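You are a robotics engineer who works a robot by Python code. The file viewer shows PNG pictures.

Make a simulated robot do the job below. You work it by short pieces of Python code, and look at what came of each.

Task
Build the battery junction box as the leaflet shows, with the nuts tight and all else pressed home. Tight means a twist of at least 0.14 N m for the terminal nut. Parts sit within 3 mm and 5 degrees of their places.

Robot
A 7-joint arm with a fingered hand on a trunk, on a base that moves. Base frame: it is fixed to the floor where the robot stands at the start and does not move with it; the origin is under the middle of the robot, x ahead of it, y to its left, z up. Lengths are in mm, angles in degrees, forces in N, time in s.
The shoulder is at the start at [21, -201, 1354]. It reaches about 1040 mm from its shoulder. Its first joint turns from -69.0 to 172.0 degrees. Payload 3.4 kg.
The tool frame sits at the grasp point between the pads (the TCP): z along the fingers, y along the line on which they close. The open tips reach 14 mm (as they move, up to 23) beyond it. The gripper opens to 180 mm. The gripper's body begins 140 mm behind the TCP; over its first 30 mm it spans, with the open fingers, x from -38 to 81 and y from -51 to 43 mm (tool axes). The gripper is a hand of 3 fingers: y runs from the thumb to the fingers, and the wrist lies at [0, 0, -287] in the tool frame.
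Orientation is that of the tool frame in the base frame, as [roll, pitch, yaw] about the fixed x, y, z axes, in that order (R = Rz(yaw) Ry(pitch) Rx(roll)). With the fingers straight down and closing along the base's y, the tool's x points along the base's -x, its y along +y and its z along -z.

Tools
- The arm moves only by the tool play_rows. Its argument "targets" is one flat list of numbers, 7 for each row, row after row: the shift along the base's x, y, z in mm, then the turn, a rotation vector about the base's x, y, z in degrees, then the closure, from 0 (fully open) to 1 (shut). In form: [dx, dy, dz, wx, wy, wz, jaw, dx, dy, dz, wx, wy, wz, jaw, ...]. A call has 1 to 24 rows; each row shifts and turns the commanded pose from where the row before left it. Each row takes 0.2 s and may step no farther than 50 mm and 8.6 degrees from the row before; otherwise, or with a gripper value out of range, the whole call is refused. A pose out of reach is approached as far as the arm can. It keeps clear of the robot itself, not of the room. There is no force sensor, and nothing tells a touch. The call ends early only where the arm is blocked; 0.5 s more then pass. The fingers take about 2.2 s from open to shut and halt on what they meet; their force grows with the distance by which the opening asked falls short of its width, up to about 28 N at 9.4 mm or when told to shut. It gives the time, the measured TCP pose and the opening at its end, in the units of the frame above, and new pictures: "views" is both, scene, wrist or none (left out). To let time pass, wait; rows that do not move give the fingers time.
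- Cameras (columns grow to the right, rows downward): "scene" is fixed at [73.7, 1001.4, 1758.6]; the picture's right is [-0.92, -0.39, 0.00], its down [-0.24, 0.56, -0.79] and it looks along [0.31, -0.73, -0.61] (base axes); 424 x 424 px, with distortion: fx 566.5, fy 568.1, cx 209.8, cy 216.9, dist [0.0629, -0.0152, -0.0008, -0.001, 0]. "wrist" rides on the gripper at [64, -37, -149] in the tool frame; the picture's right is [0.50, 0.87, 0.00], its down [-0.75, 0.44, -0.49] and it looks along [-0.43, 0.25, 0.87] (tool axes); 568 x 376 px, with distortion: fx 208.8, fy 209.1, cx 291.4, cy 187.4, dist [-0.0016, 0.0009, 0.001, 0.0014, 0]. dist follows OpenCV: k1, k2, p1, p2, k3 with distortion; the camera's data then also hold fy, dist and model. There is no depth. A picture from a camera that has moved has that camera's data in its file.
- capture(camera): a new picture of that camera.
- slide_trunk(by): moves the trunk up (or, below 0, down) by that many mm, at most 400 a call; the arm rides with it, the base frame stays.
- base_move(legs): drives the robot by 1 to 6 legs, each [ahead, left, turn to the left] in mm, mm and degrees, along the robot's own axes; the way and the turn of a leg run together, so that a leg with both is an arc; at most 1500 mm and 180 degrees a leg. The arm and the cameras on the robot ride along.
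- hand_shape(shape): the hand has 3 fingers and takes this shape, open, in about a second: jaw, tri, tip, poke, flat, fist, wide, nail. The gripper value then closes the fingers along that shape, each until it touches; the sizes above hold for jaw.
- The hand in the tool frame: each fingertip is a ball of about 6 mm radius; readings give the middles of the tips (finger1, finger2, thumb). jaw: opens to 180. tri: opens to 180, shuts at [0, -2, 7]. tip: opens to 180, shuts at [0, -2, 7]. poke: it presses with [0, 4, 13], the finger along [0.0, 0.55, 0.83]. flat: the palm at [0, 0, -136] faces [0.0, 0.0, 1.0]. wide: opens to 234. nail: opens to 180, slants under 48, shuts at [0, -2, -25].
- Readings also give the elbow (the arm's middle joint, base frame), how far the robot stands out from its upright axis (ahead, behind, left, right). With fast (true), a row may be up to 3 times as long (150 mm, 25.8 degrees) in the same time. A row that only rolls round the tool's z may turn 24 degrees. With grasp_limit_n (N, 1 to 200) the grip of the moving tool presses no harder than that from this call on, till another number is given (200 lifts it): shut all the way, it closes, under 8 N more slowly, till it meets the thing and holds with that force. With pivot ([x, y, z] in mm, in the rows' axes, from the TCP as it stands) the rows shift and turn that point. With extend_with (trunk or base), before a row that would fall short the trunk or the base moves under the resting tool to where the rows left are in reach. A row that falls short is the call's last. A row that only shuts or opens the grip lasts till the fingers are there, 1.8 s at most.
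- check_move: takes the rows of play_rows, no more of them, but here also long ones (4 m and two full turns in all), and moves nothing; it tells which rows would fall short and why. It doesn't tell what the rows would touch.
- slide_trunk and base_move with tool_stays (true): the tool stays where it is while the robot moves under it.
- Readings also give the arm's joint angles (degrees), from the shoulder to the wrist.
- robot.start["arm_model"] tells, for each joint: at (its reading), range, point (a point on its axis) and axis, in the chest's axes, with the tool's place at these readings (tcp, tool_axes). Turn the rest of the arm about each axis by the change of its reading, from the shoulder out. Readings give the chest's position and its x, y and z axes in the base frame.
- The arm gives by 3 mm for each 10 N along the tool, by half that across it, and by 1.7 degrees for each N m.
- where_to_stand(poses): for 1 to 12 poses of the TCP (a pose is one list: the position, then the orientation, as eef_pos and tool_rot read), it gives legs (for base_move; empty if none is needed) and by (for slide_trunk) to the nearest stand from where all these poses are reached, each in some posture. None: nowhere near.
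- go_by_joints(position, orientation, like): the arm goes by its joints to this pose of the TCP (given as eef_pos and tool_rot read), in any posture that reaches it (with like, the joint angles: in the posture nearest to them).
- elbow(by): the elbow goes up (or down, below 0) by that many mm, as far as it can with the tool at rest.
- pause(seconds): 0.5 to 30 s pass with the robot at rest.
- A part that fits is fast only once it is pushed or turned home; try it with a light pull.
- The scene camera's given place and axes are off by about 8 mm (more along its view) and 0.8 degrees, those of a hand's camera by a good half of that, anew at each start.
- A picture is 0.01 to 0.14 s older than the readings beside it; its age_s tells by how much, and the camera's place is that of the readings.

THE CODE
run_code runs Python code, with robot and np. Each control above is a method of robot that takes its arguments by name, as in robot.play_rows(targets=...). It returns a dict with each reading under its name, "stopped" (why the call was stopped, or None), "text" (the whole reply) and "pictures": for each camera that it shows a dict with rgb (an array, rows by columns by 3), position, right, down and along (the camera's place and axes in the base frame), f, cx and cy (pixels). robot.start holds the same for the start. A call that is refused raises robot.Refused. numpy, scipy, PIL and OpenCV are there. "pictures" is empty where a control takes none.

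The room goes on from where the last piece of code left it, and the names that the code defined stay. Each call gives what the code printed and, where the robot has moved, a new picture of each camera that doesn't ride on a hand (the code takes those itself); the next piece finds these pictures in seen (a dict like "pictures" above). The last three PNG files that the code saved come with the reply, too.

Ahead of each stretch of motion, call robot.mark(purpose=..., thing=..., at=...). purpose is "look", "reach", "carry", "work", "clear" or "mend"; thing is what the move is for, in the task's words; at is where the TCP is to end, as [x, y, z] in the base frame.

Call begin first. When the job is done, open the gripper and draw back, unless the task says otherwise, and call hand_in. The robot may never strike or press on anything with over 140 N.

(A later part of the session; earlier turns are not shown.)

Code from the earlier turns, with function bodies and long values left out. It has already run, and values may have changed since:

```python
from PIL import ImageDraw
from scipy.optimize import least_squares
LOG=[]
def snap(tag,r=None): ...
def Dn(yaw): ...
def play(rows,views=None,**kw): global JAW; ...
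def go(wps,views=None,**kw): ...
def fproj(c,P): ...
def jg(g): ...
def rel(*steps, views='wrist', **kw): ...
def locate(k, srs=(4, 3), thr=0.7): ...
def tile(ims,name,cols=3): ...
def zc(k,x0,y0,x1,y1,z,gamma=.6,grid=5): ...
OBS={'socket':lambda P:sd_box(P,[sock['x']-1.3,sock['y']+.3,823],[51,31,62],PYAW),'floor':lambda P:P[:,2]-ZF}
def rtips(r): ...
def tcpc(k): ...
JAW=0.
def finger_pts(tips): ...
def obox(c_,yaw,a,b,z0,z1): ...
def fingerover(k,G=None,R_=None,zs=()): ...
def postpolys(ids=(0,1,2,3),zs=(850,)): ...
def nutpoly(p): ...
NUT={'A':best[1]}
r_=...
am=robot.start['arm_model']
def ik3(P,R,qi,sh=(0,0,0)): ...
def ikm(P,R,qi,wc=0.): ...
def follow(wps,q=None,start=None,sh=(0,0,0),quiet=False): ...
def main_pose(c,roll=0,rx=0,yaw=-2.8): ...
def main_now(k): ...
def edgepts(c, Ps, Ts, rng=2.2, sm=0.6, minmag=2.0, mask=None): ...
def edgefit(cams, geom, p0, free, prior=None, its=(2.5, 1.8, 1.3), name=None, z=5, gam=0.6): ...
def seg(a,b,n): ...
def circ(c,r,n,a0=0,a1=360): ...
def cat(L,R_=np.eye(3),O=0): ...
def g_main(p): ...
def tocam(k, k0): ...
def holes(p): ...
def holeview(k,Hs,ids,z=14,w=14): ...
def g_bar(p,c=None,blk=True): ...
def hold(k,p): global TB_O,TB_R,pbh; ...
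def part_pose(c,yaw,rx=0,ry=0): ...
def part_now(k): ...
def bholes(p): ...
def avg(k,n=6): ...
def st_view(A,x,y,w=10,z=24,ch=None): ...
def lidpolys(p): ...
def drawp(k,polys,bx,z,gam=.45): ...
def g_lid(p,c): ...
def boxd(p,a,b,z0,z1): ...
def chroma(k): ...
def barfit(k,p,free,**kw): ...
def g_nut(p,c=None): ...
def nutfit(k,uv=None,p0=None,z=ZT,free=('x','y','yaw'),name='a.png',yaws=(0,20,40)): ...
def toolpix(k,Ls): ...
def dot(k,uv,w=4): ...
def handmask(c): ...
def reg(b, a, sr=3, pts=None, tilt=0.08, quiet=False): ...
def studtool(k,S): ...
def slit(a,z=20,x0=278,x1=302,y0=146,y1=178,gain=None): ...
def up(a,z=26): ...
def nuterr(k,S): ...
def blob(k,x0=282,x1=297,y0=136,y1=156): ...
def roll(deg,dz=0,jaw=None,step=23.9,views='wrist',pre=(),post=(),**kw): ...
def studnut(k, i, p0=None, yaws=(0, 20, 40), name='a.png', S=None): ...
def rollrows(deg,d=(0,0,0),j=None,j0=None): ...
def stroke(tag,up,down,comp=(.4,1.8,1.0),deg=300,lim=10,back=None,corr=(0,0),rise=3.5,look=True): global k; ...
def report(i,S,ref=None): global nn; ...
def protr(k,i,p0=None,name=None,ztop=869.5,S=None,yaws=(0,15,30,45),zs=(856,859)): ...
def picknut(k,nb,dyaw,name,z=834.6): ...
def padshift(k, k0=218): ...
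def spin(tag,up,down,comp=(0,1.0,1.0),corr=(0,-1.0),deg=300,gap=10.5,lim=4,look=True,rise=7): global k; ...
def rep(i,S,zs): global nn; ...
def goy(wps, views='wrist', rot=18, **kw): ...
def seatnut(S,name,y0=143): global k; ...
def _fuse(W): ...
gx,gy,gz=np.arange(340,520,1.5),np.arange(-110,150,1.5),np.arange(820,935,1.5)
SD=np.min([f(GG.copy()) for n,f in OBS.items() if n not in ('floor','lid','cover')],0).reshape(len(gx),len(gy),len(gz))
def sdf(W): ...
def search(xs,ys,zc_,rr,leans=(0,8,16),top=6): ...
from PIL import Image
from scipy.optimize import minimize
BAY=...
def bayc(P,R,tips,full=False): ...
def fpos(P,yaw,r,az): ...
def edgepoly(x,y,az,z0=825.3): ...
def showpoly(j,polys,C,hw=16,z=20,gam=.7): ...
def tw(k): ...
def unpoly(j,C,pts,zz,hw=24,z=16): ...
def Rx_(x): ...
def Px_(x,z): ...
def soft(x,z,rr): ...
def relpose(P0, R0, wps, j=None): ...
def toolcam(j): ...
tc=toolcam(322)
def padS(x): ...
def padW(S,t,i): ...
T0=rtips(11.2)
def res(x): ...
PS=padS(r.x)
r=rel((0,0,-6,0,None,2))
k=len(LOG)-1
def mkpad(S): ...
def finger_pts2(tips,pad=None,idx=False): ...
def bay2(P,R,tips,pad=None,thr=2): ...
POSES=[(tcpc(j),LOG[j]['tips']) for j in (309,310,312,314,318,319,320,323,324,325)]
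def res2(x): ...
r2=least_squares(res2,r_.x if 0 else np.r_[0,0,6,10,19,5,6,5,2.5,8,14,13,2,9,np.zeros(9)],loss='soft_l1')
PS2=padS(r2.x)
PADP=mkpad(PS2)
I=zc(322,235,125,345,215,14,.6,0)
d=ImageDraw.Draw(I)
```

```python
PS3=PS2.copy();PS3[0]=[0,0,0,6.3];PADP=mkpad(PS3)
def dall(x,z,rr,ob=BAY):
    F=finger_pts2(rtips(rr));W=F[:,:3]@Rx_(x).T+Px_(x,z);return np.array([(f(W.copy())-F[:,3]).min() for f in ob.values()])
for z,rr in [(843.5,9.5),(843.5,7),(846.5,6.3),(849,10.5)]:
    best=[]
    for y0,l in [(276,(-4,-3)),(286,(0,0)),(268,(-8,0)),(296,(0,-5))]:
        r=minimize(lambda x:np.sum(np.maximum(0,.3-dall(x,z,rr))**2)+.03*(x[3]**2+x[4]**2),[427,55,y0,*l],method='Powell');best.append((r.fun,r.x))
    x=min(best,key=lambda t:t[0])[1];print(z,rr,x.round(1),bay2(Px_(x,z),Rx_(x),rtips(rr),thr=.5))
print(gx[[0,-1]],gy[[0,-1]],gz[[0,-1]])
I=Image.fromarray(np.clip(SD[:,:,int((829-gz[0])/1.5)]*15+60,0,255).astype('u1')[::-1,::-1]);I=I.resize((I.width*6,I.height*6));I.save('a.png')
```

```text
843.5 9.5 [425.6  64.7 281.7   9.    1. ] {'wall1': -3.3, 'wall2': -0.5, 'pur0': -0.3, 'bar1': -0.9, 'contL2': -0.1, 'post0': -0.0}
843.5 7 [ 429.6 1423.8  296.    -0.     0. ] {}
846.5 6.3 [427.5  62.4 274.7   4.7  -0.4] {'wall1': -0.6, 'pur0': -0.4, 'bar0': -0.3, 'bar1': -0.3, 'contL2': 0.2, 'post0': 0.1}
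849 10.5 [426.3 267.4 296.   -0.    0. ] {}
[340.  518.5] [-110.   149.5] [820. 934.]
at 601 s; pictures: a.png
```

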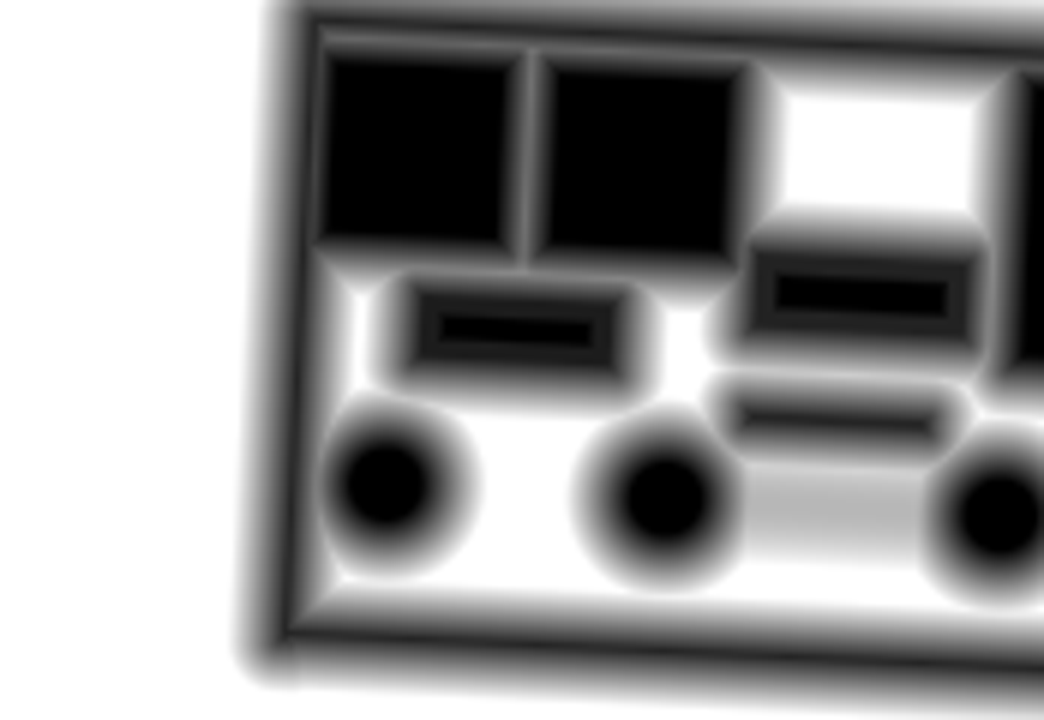

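```python
def uu(a): return np.array([np.cos(np.radians(a)),np.sin(np.radians(a))])
def thumbpose(tip,a,z,r=54.3): return np.r_[np.array(tip)-r*uu(a),z],Dn(270+a)
NB=np.array([427.9,53.7]);NT=np.array([421.6,63.0])
for t in np.linspace(0,1,7):
    a=3-36*t**1.5;b=NB+(NT-NB)*t;P,R=thumbpose(b-3.5*uu(a),a,844);print(round(a),b.round(1),P.round(0),bay2(P,R,rtips(54.3)))
for a,tip,z in [(-33,(418.7,64.9),850),(-63,(420.5,62),850),(-93,(421,57),850),(-93,(420.6,47),850),(-93,(420.6,47),840),(-93,(421.3,57.5),840),(-93,(421.5,67),851)]:
    P,R=thumbpose(tip,a,z);print(a,tip,z,P.round(0),bay2(P,R,rtips(54.3)))
follow([('hook',*thumbpose(NB-3.5*uu(3),3,880)),('dn',*thumbpose(NB-3.5*uu(3),3,844)),('drag',*thumbpose(NT-3.5*uu(-33),-33,844)),('push',*thumbpose((421,57),-93,840))])
```

```text
3 [427.9  53.7] [370.  51. 844.] {'pur2': -1.7, 'near0': 1.7}
1 [426.8  55.2] [369.  55. 844.] {'pur2': -0.1}
-4 [425.8  56.8] [368.  61. 844.] {'pur2': 1.4}
-10 [424.8  58.4] [368.  68. 844.] {}
-17 [423.7  59.9] [368.  76. 844.] {}
-24 [422.6  61.4] [370.  85. 844.] {}
-33 [421.6  63. ] [373.  94. 844.] {}
-33 (418.7, 64.9) 850 [373.  94. 850.] {}
-63 (420.5, 62) 850 [396. 110. 850.] {'bar2': 1.6, 'post2': 0.7}
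-93 (421, 57) 850 [424. 111. 850.] {'bar2': 0.0, 'post2': -1.0}
-93 (420.6, 47) 850 [423. 101. 850.] {'pur2': -0.2, 'bar2': 0.1, 'blk2': 1.6, 'post2': 1.4}
-93 (420.6, 47) 840 [423. 101. 840.] {'pur2': -0.6, 'purp2': 1.4, 'bar2': 1.2, 'post2': 1.4}
-93 (421.3, 57.5) 840 [424. 112. 840.] {'pur2': 0.6, 'bar2': 1.3, 'post2': -0.7}
-93 (421.5, 67) 851 [424. 121. 851.] {'bar2': 0.1, 'post2': -0.1}
Traceback (most recent call last):
  File "code283", line 12, in follow
    q,e=ikm(P+(np.array(P2)-P)*t-(s0+(s1-s0)*t),slerp(R,R2,t),q);em=max(em,e)
        ~~~^^^^^^^^^^^^^^^^^^^^^^^^^^^^^^^^^^^^^^^^^^^^^^^^^^^^^
  File "code283", line 5, in ikm
    r=least_squares(f,qi,bounds=(RG[:,0],RG[:,1]),max_nfev=30);return r.x,np.linalg.norm(r.fun[:6])
  File "code283", line 4, in f
    P_,Rq,_=fk(q,np.zeros(3));return np.r_[P_-p,np.degrees(Rot.from_matrix(Rq@Rl.T).as_rotvec())*5,(q-qi)*.03]
            ~~^^^^^^^^^^^^^^^
  File "code5", line 7, in fk
    pts.append(R@PT[i]+t)
               ~^~~~~~
ValueError: matmul: Input operand 1 does not have enough dimensions (has 0, gufunc core with signature (n?,k),(k,m?)->(n?,m?) requires 1)
at 601 s; pictures: none, as the robot has not moved
```

```python
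PT=np.array(am['point'],float)
Ph,Rh=thumbpose(NB-3.5*uu(2)+[0,.8],2,858)
follow([('hook',np.r_[Ph[:2],880],Rh),('drag',*thumbpose(NT-3.5*uu(-33),-33,844)),('push',*thumbpose((421,57),-93,840))])
robot.mark(purpose='mend',thing='terminal nut',at=[370,52,844])
r=rel((1,1,14,0,None,2),(0,0,18,0,None,1),views=None)
W=[([425,55,900],Rx_(np.array([0,0,272,-6,-2])),jg(25),18),([385,53,899],Rh,jg(95),9),(np.r_[Ph[:2],888],Rh,None,10),(Ph,Rh,None,12)]
r=go(W,'wrist',grasp_limit_n=15);snap('thumb over nut',r);k=len(LOG)-1;avg(k,4);locate(k);print(tw(k).round(1),Ph)
showpoly(k,[],[427,54,835],hw=30,z=14).save('b.png')
```

```text
hook         [  70.   30. -104.  115.   63.  -76.  -91.] err 0.0
  drag         [  62.   23. -100.  107.   59.  -79.  -57.] err 0.0
  push         [ 56.  18. -89.  96.  57. -84.  -8.] err 0.0
t 601.9 pos [426.4, 55.3, 879.8] rot [-175.7, -10.9, -88.1] gap 12.5 stop None q [72.3, 19.2, -106.2, 103.8, 62.8, -84.4, -90.8]
   tips [[9.8, 10.8, 8.0], [-10.7, 6.4, 6.8], [0.1, -12.1, 7.4]]
t 604.9 pos [371.4, 53.6, 857.2] rot [-180.0, 0.1, -88.0] gap 96.4 stop None q [67.2, 28.3, -104.2, 112.4, 60.9, -75.9, -91.3]
   tips [[46.7, 27.3, 8.2], [-46.9, 27.3, 7.3], [0.2, -53.7, 8.0]]
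pic 326 thumb over nut [ 408.4   -9.7 1006.2]
locate 326 [-1.41, -0.39, -1.09, -0.04, 0.05, -0.1] pk1:3.9 slot1:0.1 pc2:0.3 pc5:1.9 strip2:0.4 stud1:0.2 stud2:3.0 orB2:0.3 cornerLN:0.5
[[345.3   5.4 849.2]
 [341.8  99.  850.4]
 [424.5  54.9 849.5]] [370.1  52.5 858. ]
at 605 s; pictures: scene, b.png
```

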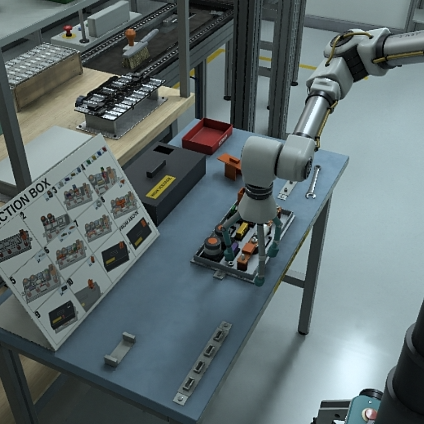

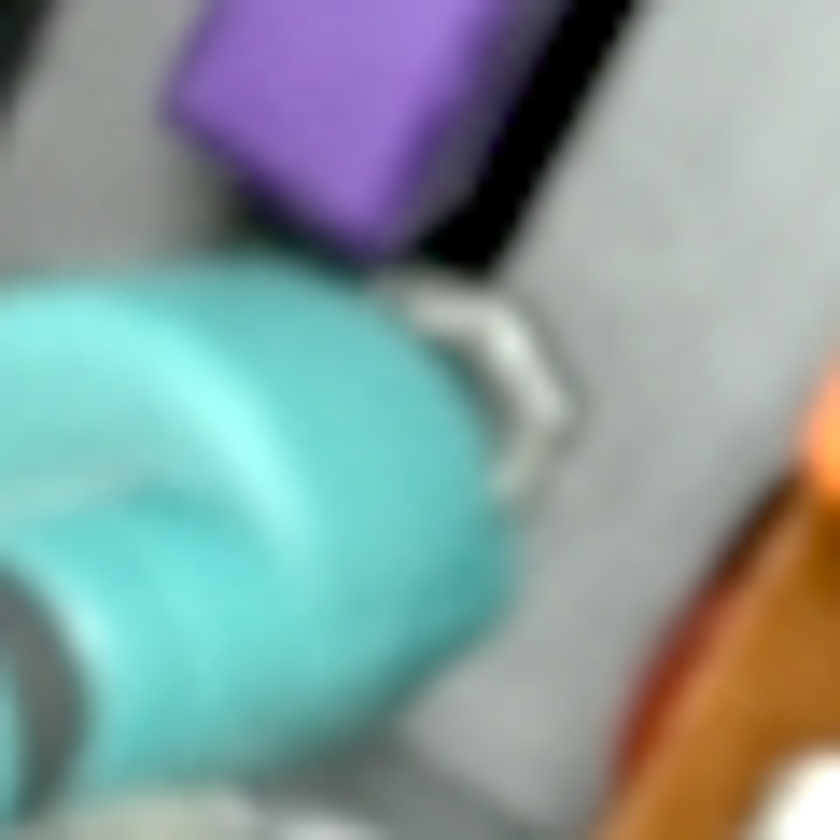

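```python
r=rel((-.3,-.3,-10,0,None,1),(0,0,-3.8,0,None,2));snap('hooked',r);k=len(LOG)-1;reg(k,k-1);print(tw(k).round(1))
rows=[];ts=np.linspace(0,1,8);D_=NT-NB
for t0,t1 in zip(ts[:-1],ts[1:]): rows.append([*(D_*(t1-t0)),0,0,0,-36*(t1**1.4-t0**1.4),JAW])
r=play(rows,'wrist',pivot=[*(57.5*uu(2)),-13]);snap('drawn to wall',r);k=len(LOG)-1;avg(k,2);locate(k);print(tw(k).round(1))
r=rel((0,0,7,0,None,1),(1.6,-4,0,-30,None,4),(-.6,-9,0,-29,None,4),pivot=[*(57.5*uu(-34)),-13]);snap('behind nut',r);k=len(LOG)-1;avg(k,4);locate(k);print(tw(k).round(1))
tile([showpoly(j,[],[421,62,832],hw=30,z=14) for j in (k-1,k)],'a.png',2)
```

```text
t 605.7 pos [369.9, 54.1, 845.3] rot [-179.7, 0.2, -88.2] gap 96.3 stop None q [66.2, 27.9, -104.8, 111.2, 59.5, -74.9, -91.4]
   tips [[46.7, 27.3, 8.2], [-46.9, 27.3, 7.3], [1.2, -54.0, 7.1]]
pic 327 hooked [409.1  -9.4 994.5]
reg 327<-326 n 6 med 0.05 TCP [370.96, 53.78, 845.77]
[[345.2   6.3 837.2]
 [342.2  99.8 838.6]
 [425.   54.4 838.9]]
t 607.7 pos [375.1, 94.9, 844.9] rot [-179.2, 0.0, -123.9] gap 97.3 stop None q [61.6, 22.0, -99.3, 106.3, 57.7, -80.2, -56.2]
   tips [[46.7, 27.3, 8.2], [-46.9, 27.3, 7.3], [-0.5, -54.0, 8.0]]
pic 328 drawn to wall [369.   22.5 995.8]
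locate 328 [-0.99, -0.96, 2.1, 0.05, 0.08, -0.18] tabL:0.4 stud1:1.7 orB2:0.8
[[328.1  71.1 834.8]
 [380.  149.  835.7]
 [421.9  65.2 836.2]]
t 610.0 pos [425.5, 108.0, 851.5] rot [180.0, -0.1, 176.7] gap 96.4 stop None q [56.0, 17.9, -87.6, 96.5, 56.8, -85.7, -7.3]
   tips [[46.7, 27.3, 8.2], [-46.9, 27.3, 7.3], [0.3, -54.1, 6.1]]
pic 329 behind nut [ 359.5   76.1 1002.5]
locate 329 [-0.49, -1.91, 1.13, -0.15, 0.09, -0.0] tabL:0.2 lf0:0.9 lf1:0.2 pc8:0.2 pc9:0.9 stud1:4.1 orB2:1.2
[[379.5 138.6 843. ]
 [472.9 133.3 843.9]
 [421.2  54.7 844.9]]
at 610 s; pictures: scene, a.png
```

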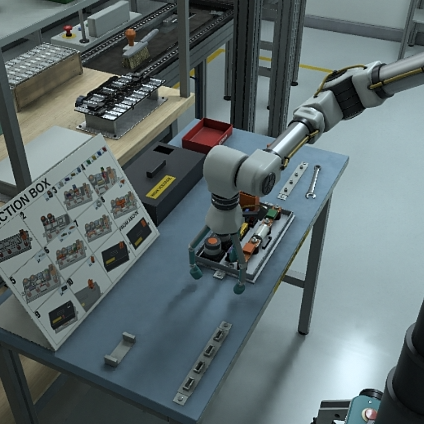

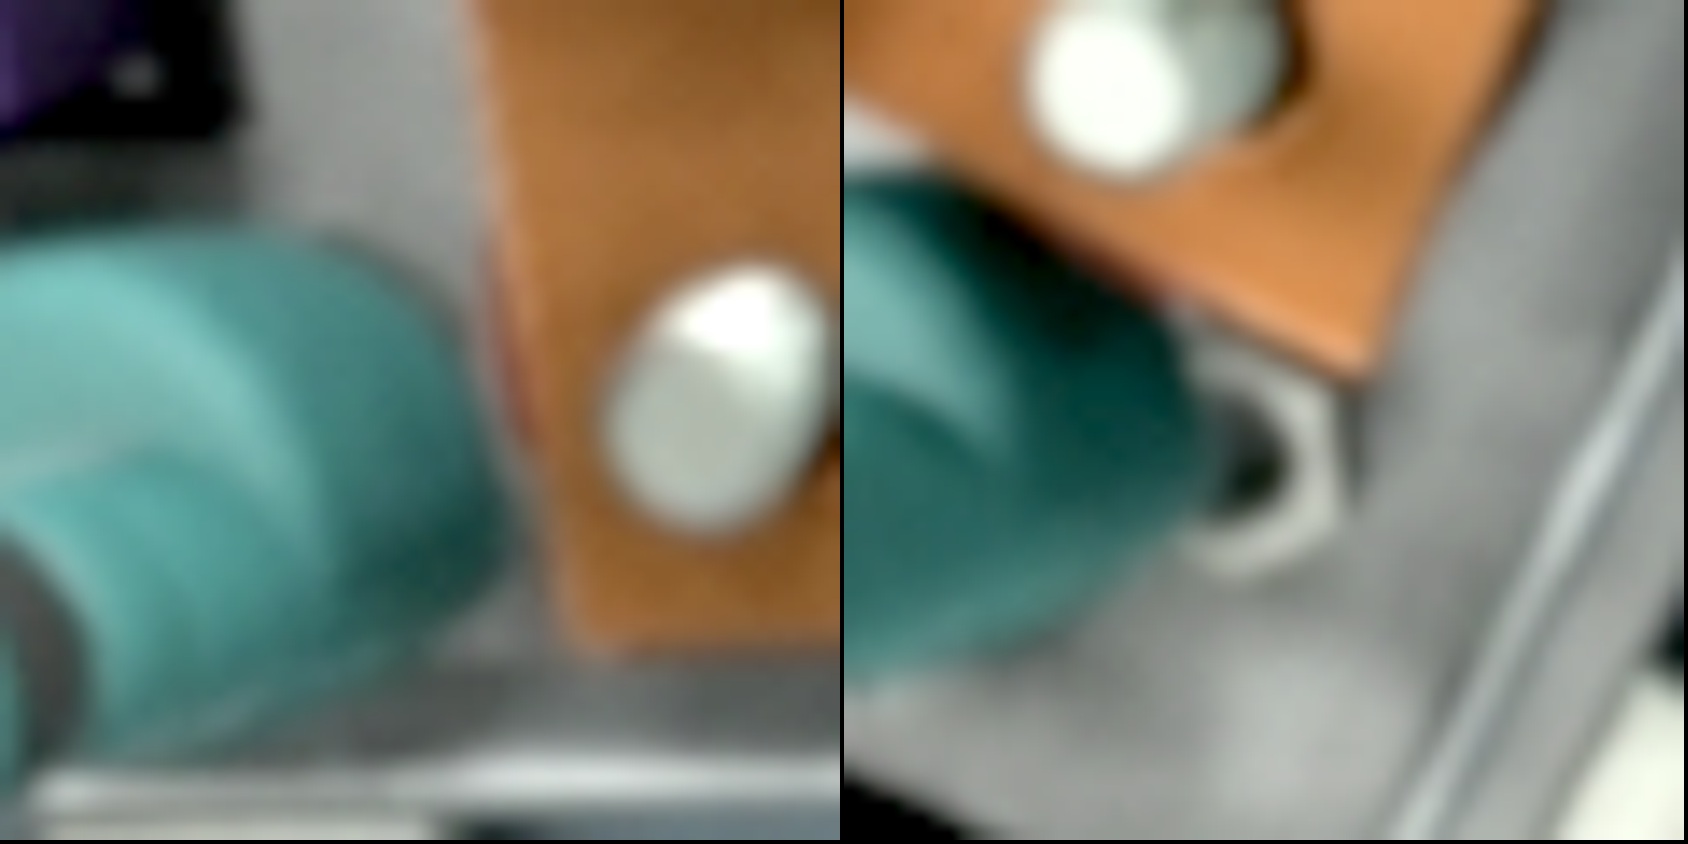

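```python
Q=unpoly(k,[421,62,832],[(1215-844,458),(1338-844,520),(1325-844,390),(1235-844,578)],832.1,hw=30,z=14);print(Q.round(1))
print('bar corner',unpoly(k,[421,62,832],[(1368-844,378)],855,hw=30,z=14).round(1),'wall top',unpoly(k,[421,62,832],[(1560-844,510),(1440-844,760)],841.3,hw=30,z=14).round(1))
nA=nutfit(k,p0=dict(NUT['A'],x=Q[0,0],y=Q[0,1]),z=825.3)
```

```text
[[424.3  59.3 832.1]
 [424.5  66.8 832.1]
 [417.9  63.6 832.1]
 [430.4  62.7 832.1]]
bar corner [[408.7  67.1 855. ]] wall top [[415.2  77.8 841.3]
 [431.5  77.3 841.3]]
x=424.17(0.14) y=59.48(0.18) yaw=13.97(4.52) med 0.02
x=424.20(0.16) y=59.41(0.12) yaw=22.90(4.02) med 0.00
x=424.14(0.16) y=59.45(0.12) yaw=27.97(3.74) med 0.00
x=424.22(0.16) y=59.42(0.11) yaw=23.13(4.06) med 0.01
at 610 s; pictures: a.png
```

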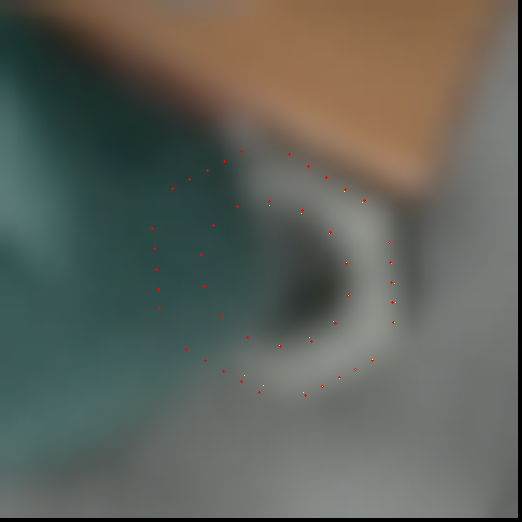

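```python
r=rel((-.2+1.4,20.5,0,0,jg(157),6),(0,0,-11.0,0,None,2));snap('behind nut low',r);k=len(LOG)-1;avg(k,4);reg(k,k-1);print(tw(k).round(1))
n2=nutfit(k,p0=nA,z=825.3,yaws=(27,),name='b.png')
showpoly(k,[],[421,58,832],hw=36,z=14).save('a.png')
```

```text
t 612.0 pos [425.6, 128.7, 840.4] rot [-179.9, -0.1, 176.9] gap 158.9 stop None q [55.5, 14.7, -88.1, 92.8, 56.1, -85.1, -7.4]
   tips [[74.5, 43.4, 6.8], [-75.9, 42.2, 7.1], [-0.4, -85.3, 6.5]]
pic 330 behind nut low [360.1  96.3 991.5]
reg 330<-329 n 4 med 0.06 TCP [425.16, 129.05, 841.44]
[[352.8 176.  834.8]
 [503.  167.7 834.9]
 [421.6  43.9 834.2]]
x=424.09(0.09) y=59.61(0.08) yaw=26.87(2.39) med 0.08
x=424.10(0.09) y=59.61(0.08) yaw=26.94(2.39) med 0.08
at 612 s; pictures: scene, b.png, a.png
```

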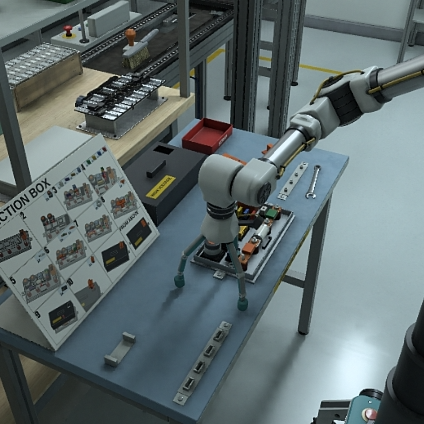

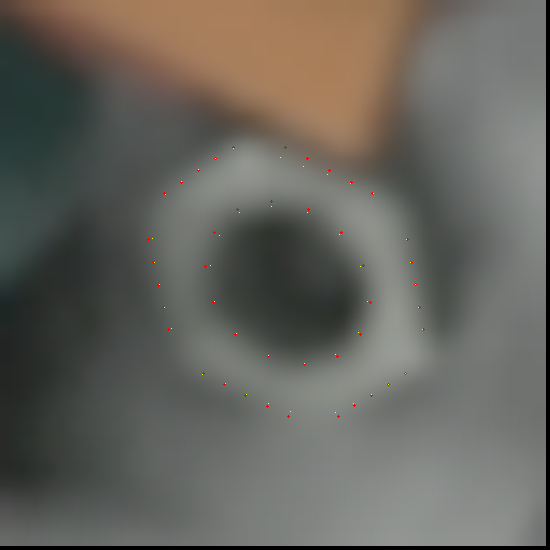

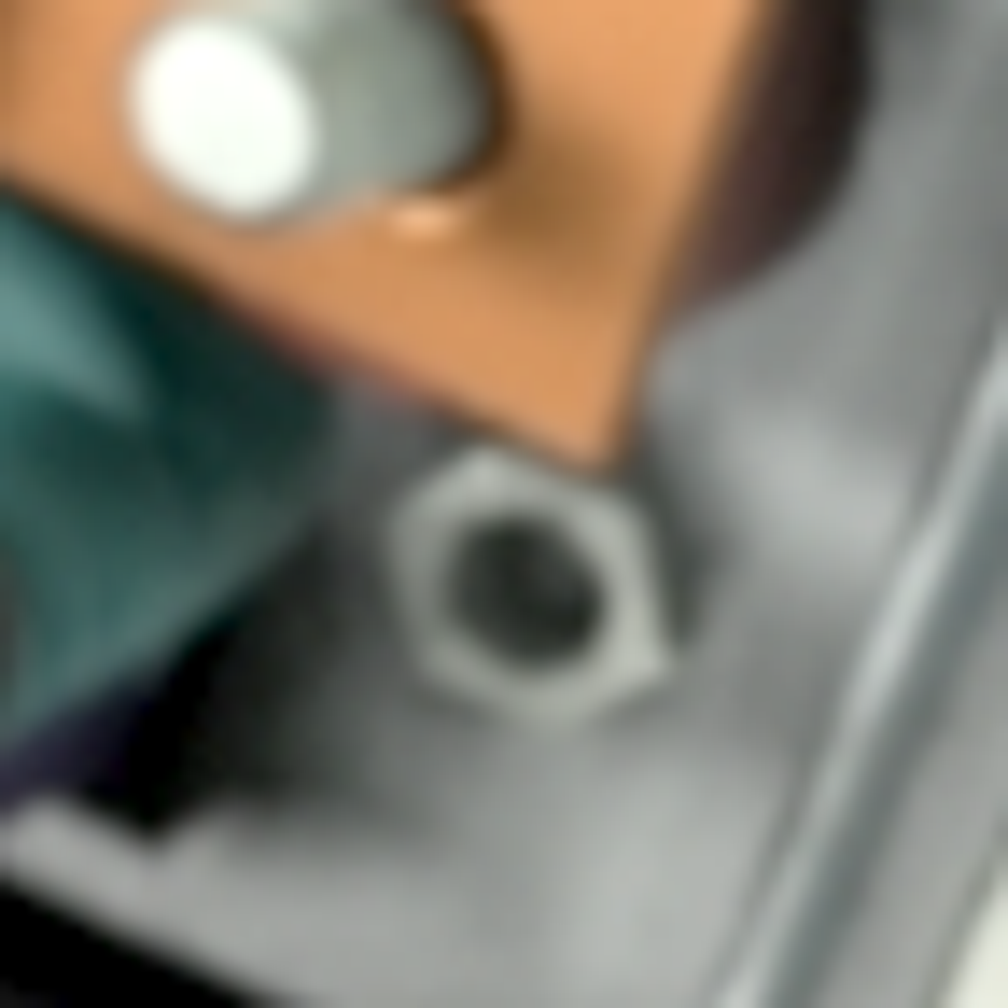

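```python
print(unpoly(k,[421,58,832],[(335,410)],834,hw=36,z=14))
r=rel((0,3,-.6,0,None,1),(1.2,5,0,0,None,3),grasp_limit_n=3);snap('push 1',r);k=len(LOG)-1;avg(k,3);reg(k,k-1);print(tw(k).round(1))
n2=nutfit(k,p0=dict(nA,x=425,y=65),z=825.3,name='b.png')
showpoly(k,[],[421,62,832],hw=36,z=14).save('a.png')
```

```text
[[418.8  49.3 834. ]]
t 613.2 pos [428.1, 137.4, 841.3] rot [-179.9, -0.1, 176.7] gap 159.0 stop None q [55.5, 13.3, -88.2, 91.4, 56.1, -84.9, -7.4]
   tips [[74.5, 43.4, 6.8], [-75.9, 42.2, 7.1], [-0.4, -85.3, 6.5]]
pic 331 push 1 [361.4 104.6 989.5]
reg 331<-330 n 3 med 0.04 TCP [426.36, 138.09, 840.83]
[[354.  185.  834.1]
 [504.2 176.8 835.1]
 [422.9  53.  832.9]]
x=425.54(0.11) y=65.70(0.08) yaw=23.39(2.05) med 0.16
x=425.61(0.09) y=65.66(0.08) yaw=29.56(2.43) med 0.10
x=425.61(0.09) y=65.65(0.08) yaw=29.81(2.54) med 0.12
x=425.60(0.09) y=65.66(0.08) yaw=29.57(2.59) med 0.09
at 613 s; pictures: scene, b.png, a.png
```

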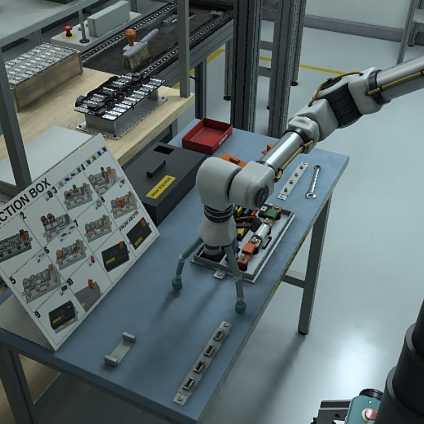

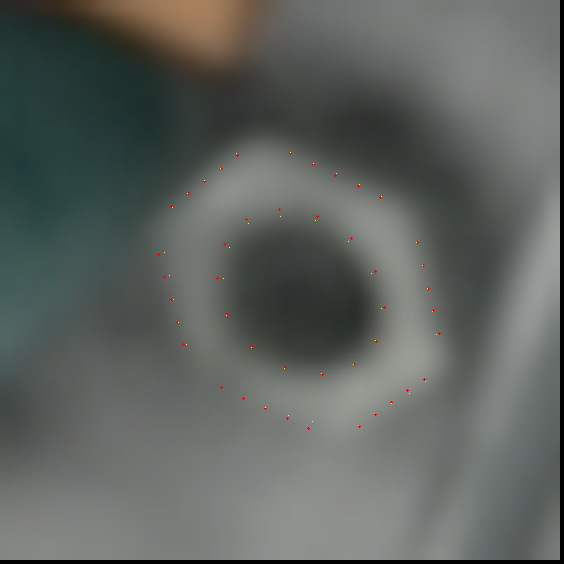

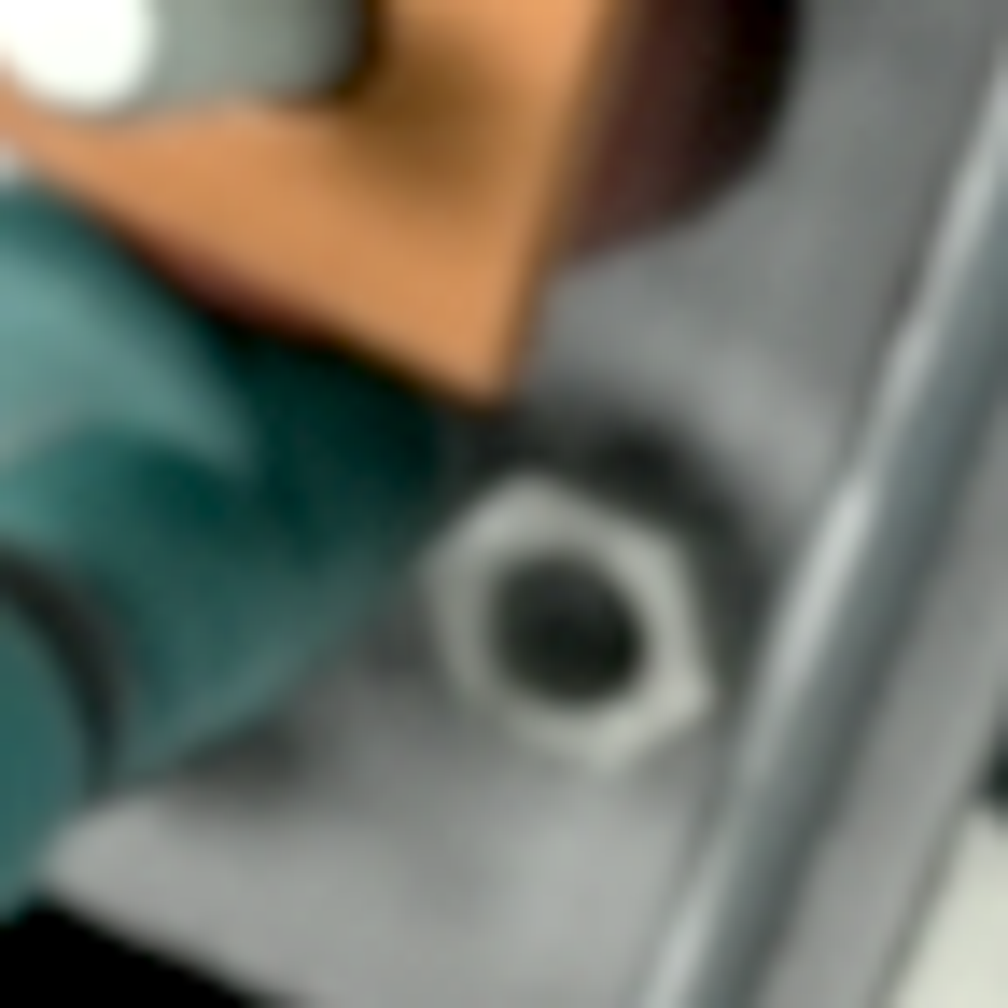

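```python
r=rel((.3,3.5,.3,0,None,2),(6,1.5,0,0,None,4));snap('push 2',r);k=len(LOG)-1;avg(k,3);reg(k,k-1);print(tw(k).round(1))
n2=nutfit(k,p0=dict(nA,x=428,y=69),z=825.3,name='b.png')
showpoly(k,[],[425,64,832],hw=36,z=14).save('a.png')
```

```text
t 614.9 pos [433.6, 142.3, 839.6] rot [-179.9, -0.1, 176.7] gap 159.0 stop None q [55.8, 12.3, -88.0, 89.6, 56.4, -84.7, -8.1]
   tips [[74.5, 43.4, 6.8], [-75.9, 42.2, 7.1], [-0.4, -85.3, 6.5]]
pic 332 push 2 [368.1 109.8 989.5]
reg: too few 2
[[361.8 190.3 833. ]
 [511.9 180.4 832.5]
 [429.2  57.5 833.4]]
x=429.49(0.12) y=69.27(0.14) yaw=-8.83(3.53) med 0.13
x=429.52(0.10) y=69.31(0.17) yaw=-5.33(3.42) med 0.12
x=429.43(0.13) y=69.31(0.18) yaw=55.48(3.50) med 0.23
x=429.43(0.13) y=69.28(0.20) yaw=57.09(4.06) med 0.16
at 615 s; pictures: scene, b.png, a.png
```

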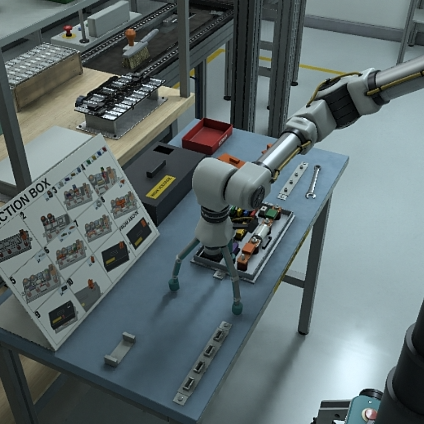

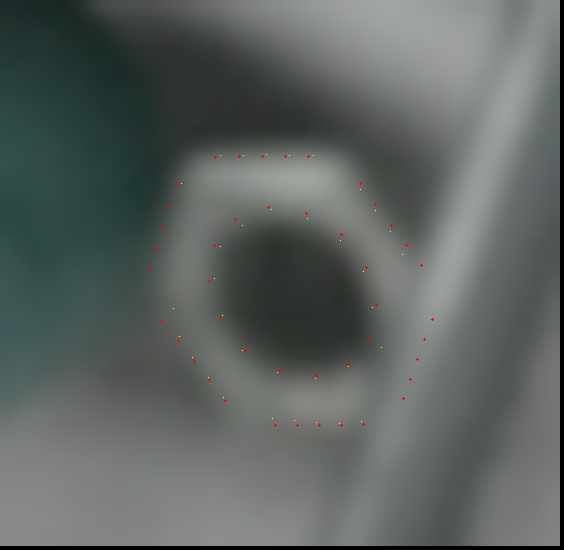

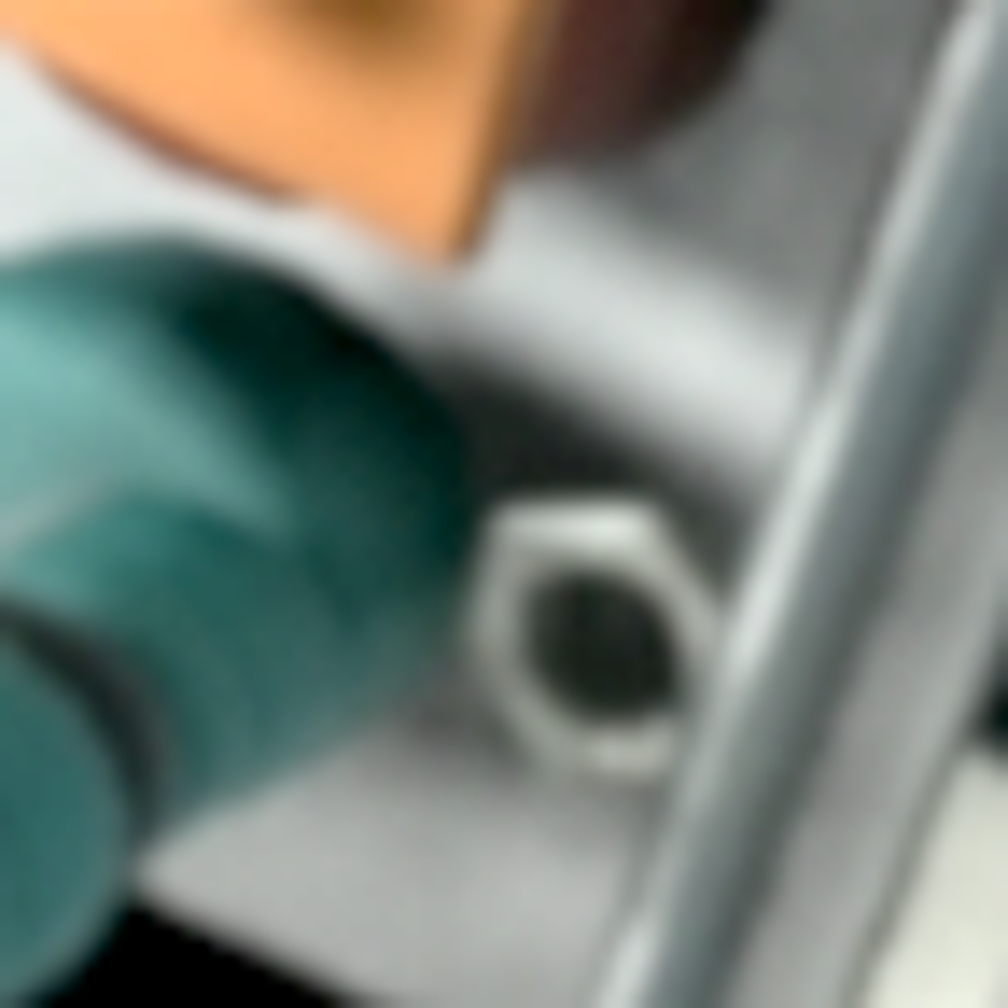

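```python
def wallview(j,name=None):
    I=showpoly(j,[],[429,68,836],hw=34,z=13)
    if name: I.save(name)
    return I
r=rel((0,1.8,0,0,None,1),(0,.25,2.7,0,None,2),(0,.8,2.8,0,None,2),(0,1.3,2.2,0,None,2));snap('pivot 1',r);k=len(LOG)-1;avg(k,3);print(tw(k).round(1));wallview(k,'a.png')
```

```text
t 616.6 pos [434.0, 146.6, 847.8] rot [-179.8, 0.0, 176.7] gap 159.4 stop None q [56.3, 11.9, -87.7, 89.9, 56.7, -85.6, -7.7]
   tips [[74.5, 43.4, 6.8], [-75.9, 42.2, 7.1], [0.0, -86.9, 7.6]]
pic 333 pivot 1 [368.3 113.5 997.9]
[[362.2 193.7 841.3]
 [512.3 183.8 841. ]
 [429.1  59.3 840.9]]
at 617 s; pictures: scene, a.png
```

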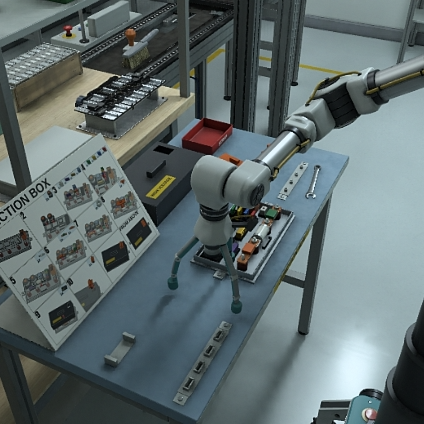

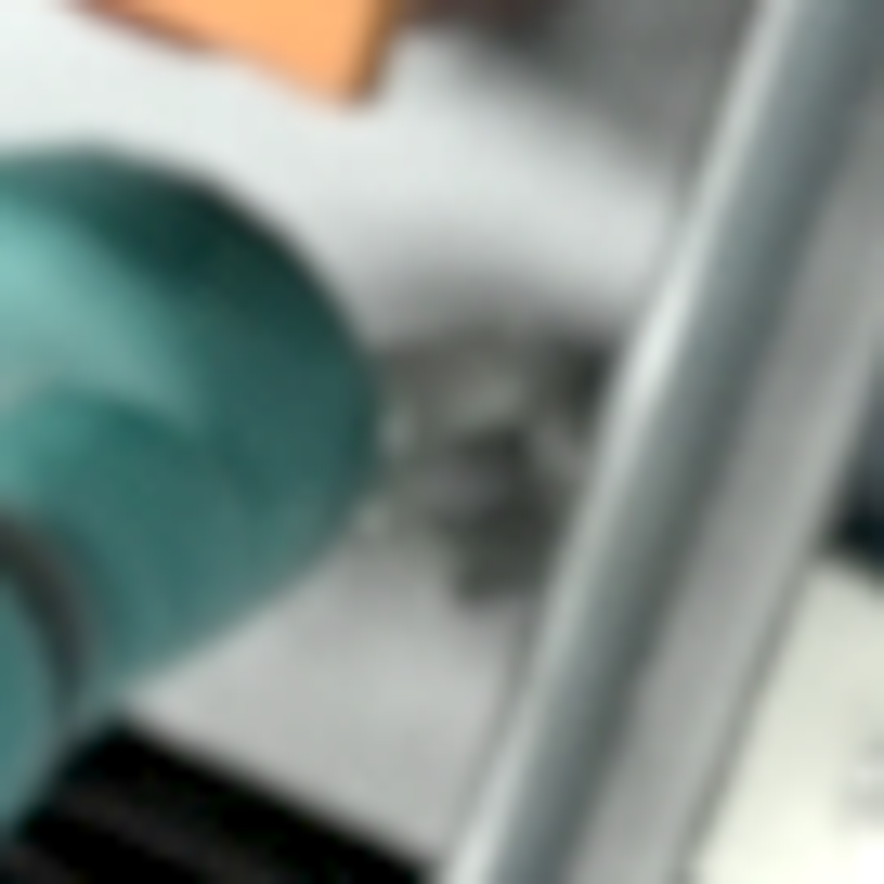

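```python
r=rel((0,2.1,2.0,0,None,2),(0,2.5,.9,0,None,2));snap('pivot 2',r);k=len(LOG)-1;avg(k,3);print(tw(k).round(1));I1=wallview(k)
r=rel((0,2.5,.2,0,None,2));snap('pivot 3',r);k=len(LOG)-1;avg(k,3);print(tw(k).round(1));tile([I1,wallview(k)],'a.png',2)
```

```text
t 618.2 pos [433.2, 151.0, 851.3] rot [-179.8, 0.0, 176.7] gap 160.1 stop None q [56.5, 11.4, -87.5, 89.8, 56.9, -86.0, -7.5]
   tips [[74.5, 43.4, 6.8], [-75.9, 42.2, 7.1], [-0.1, -84.7, 8.1]]
pic 334 pivot 2 [ 367.7  117.6 1001. ]
[[361.6 197.8 844.4]
 [511.7 187.9 844.1]
 [428.7  65.6 843.5]]
t 619.3 pos [433.9, 152.9, 851.8] rot [-179.8, 0.0, 176.7] gap 160.0 stop None q [56.5, 11.2, -87.5, 89.7, 56.9, -86.0, -7.5]
   tips [[74.5, 43.4, 6.8], [-75.9, 42.2, 7.1], [0.4, -87.3, 7.7]]
pic 335 pivot 3 [ 368.5  119.3 1001.2]
[[362.4 199.5 844.6]
 [512.5 189.6 844.3]
 [428.9  64.7 844.1]]
at 620 s; pictures: scene, a.png
```

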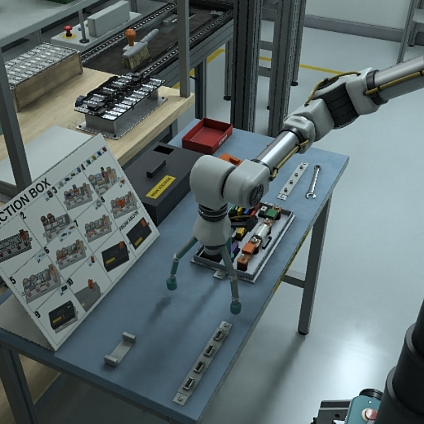

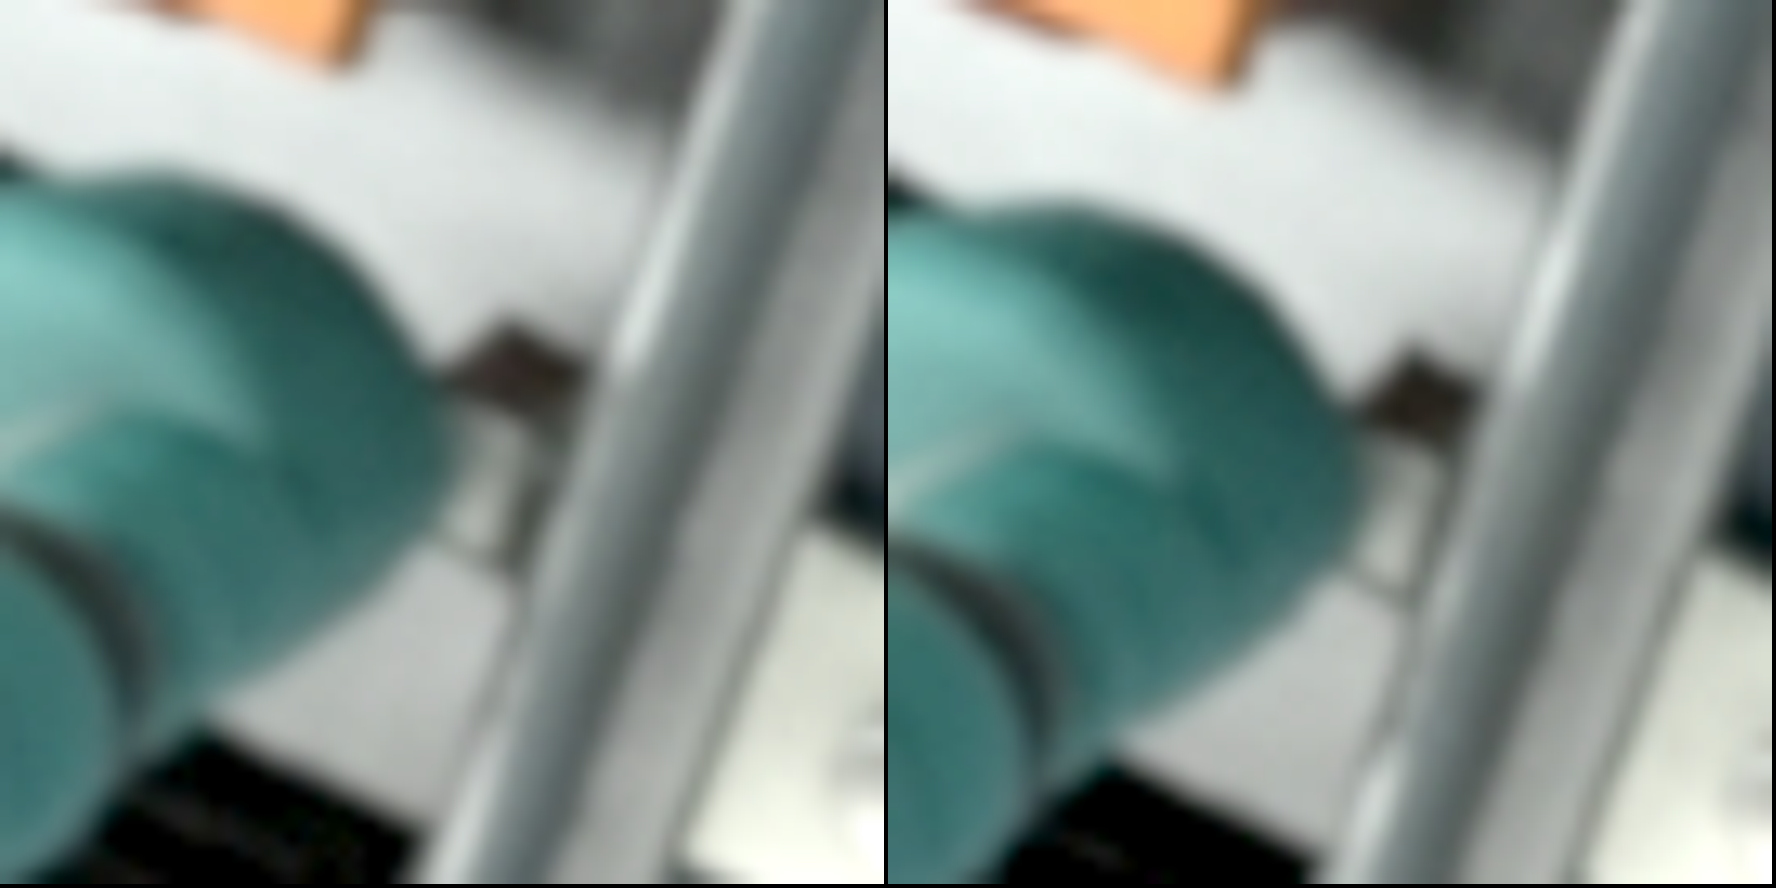

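```python
r=rel((0,-3,0,0,None,1),(0,-3,-4,0,None,1),(0,0,-7.2,0,None,2),(0,4.2,0,0,None,2));snap('on face',r);k=len(LOG)-1;avg(k,3);print(tw(k).round(1));I1=wallview(k)
r=rel((0,0,7,0,None,4));snap('climb 1',r);k=len(LOG)-1;avg(k,3);print(tw(k).round(1));tile([I1,wallview(k)],'a.png',2)
```

```text
t 621.3 pos [434.6, 147.1, 840.0] rot [-179.6, -0.1, 176.7] gap 159.4 stop None q [55.8, 11.1, -88.0, 88.4, 56.2, -85.1, -8.1]
   tips [[74.5, 43.4, 6.8], [-75.9, 42.2, 7.1], [-0.5, -89.5, 6.4]]
pic 336 on face [368.4 115.6 989.9]
[[362.  195.2 833. ]
 [512.1 185.4 832.5]
 [429.3  58.3 834.2]]
t 622.8 pos [433.7, 150.2, 851.0] rot [-178.9, 0.1, 176.7] gap 155.6 stop None q [56.5, 10.6, -87.7, 88.9, 56.7, -86.6, -7.5]
   tips [[74.5, 43.4, 6.8], [-75.9, 42.2, 7.1], [0.2, -79.9, 7.8]]
pic 337 climb 1 [367.7 119.9 999.6]
[[361.8 197.6 841.7]
 [511.9 187.7 841.7]
 [428.9  70.2 843.2]]
at 623 s; pictures: scene, a.png
```

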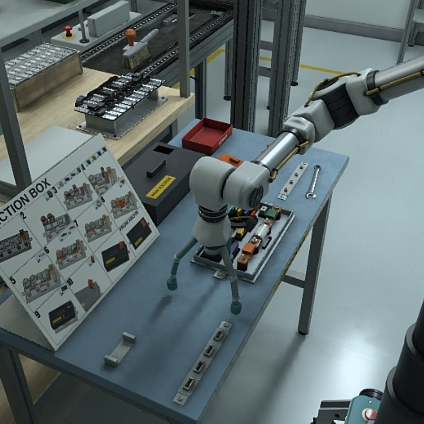

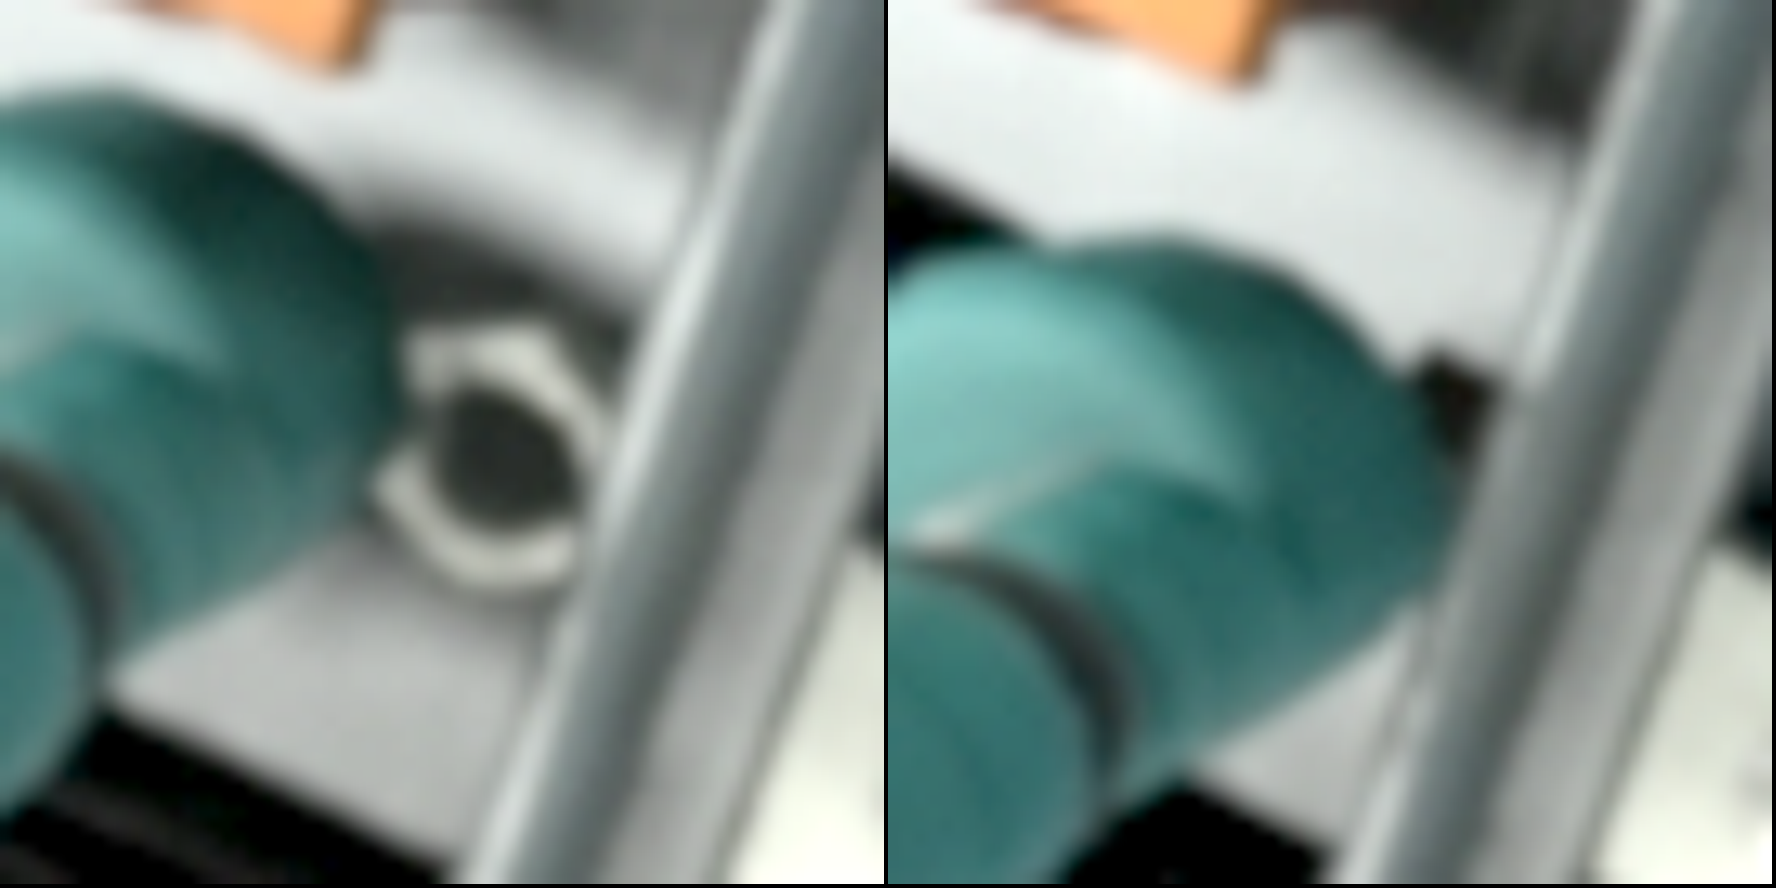

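```python
r=rel((0,3.5,3.6,0,None,3),(0,0,3.5,0,None,2),(0,-9,1,0,None,2));snap('off top',r);k=len(LOG)-1;avg(k,4);print(tw(k).round(1))
tile([wallview(k),showpoly(k,edgepoly(429.3,72.6,87.3),[429,68,836],hw=34,z=13)],'a.png',2)
```

```text
t 624.8 pos [434.5, 145.5, 855.2] rot [180.0, -0.2, 176.8] gap 159.3 stop None q [56.4, 12.2, -86.9, 90.9, 56.9, -86.5, -7.6]
   tips [[74.5, 43.4, 6.8], [-75.9, 42.2, 7.1], [-0.2, -86.2, 7.4]]
pic 338 off top [ 368.9  112.5 1004.7]
[[362.2 193.2 848.4]
 [512.3 183.6 847.6]
 [429.5  59.7 847.5]]
at 625 s; pictures: scene, a.png
```

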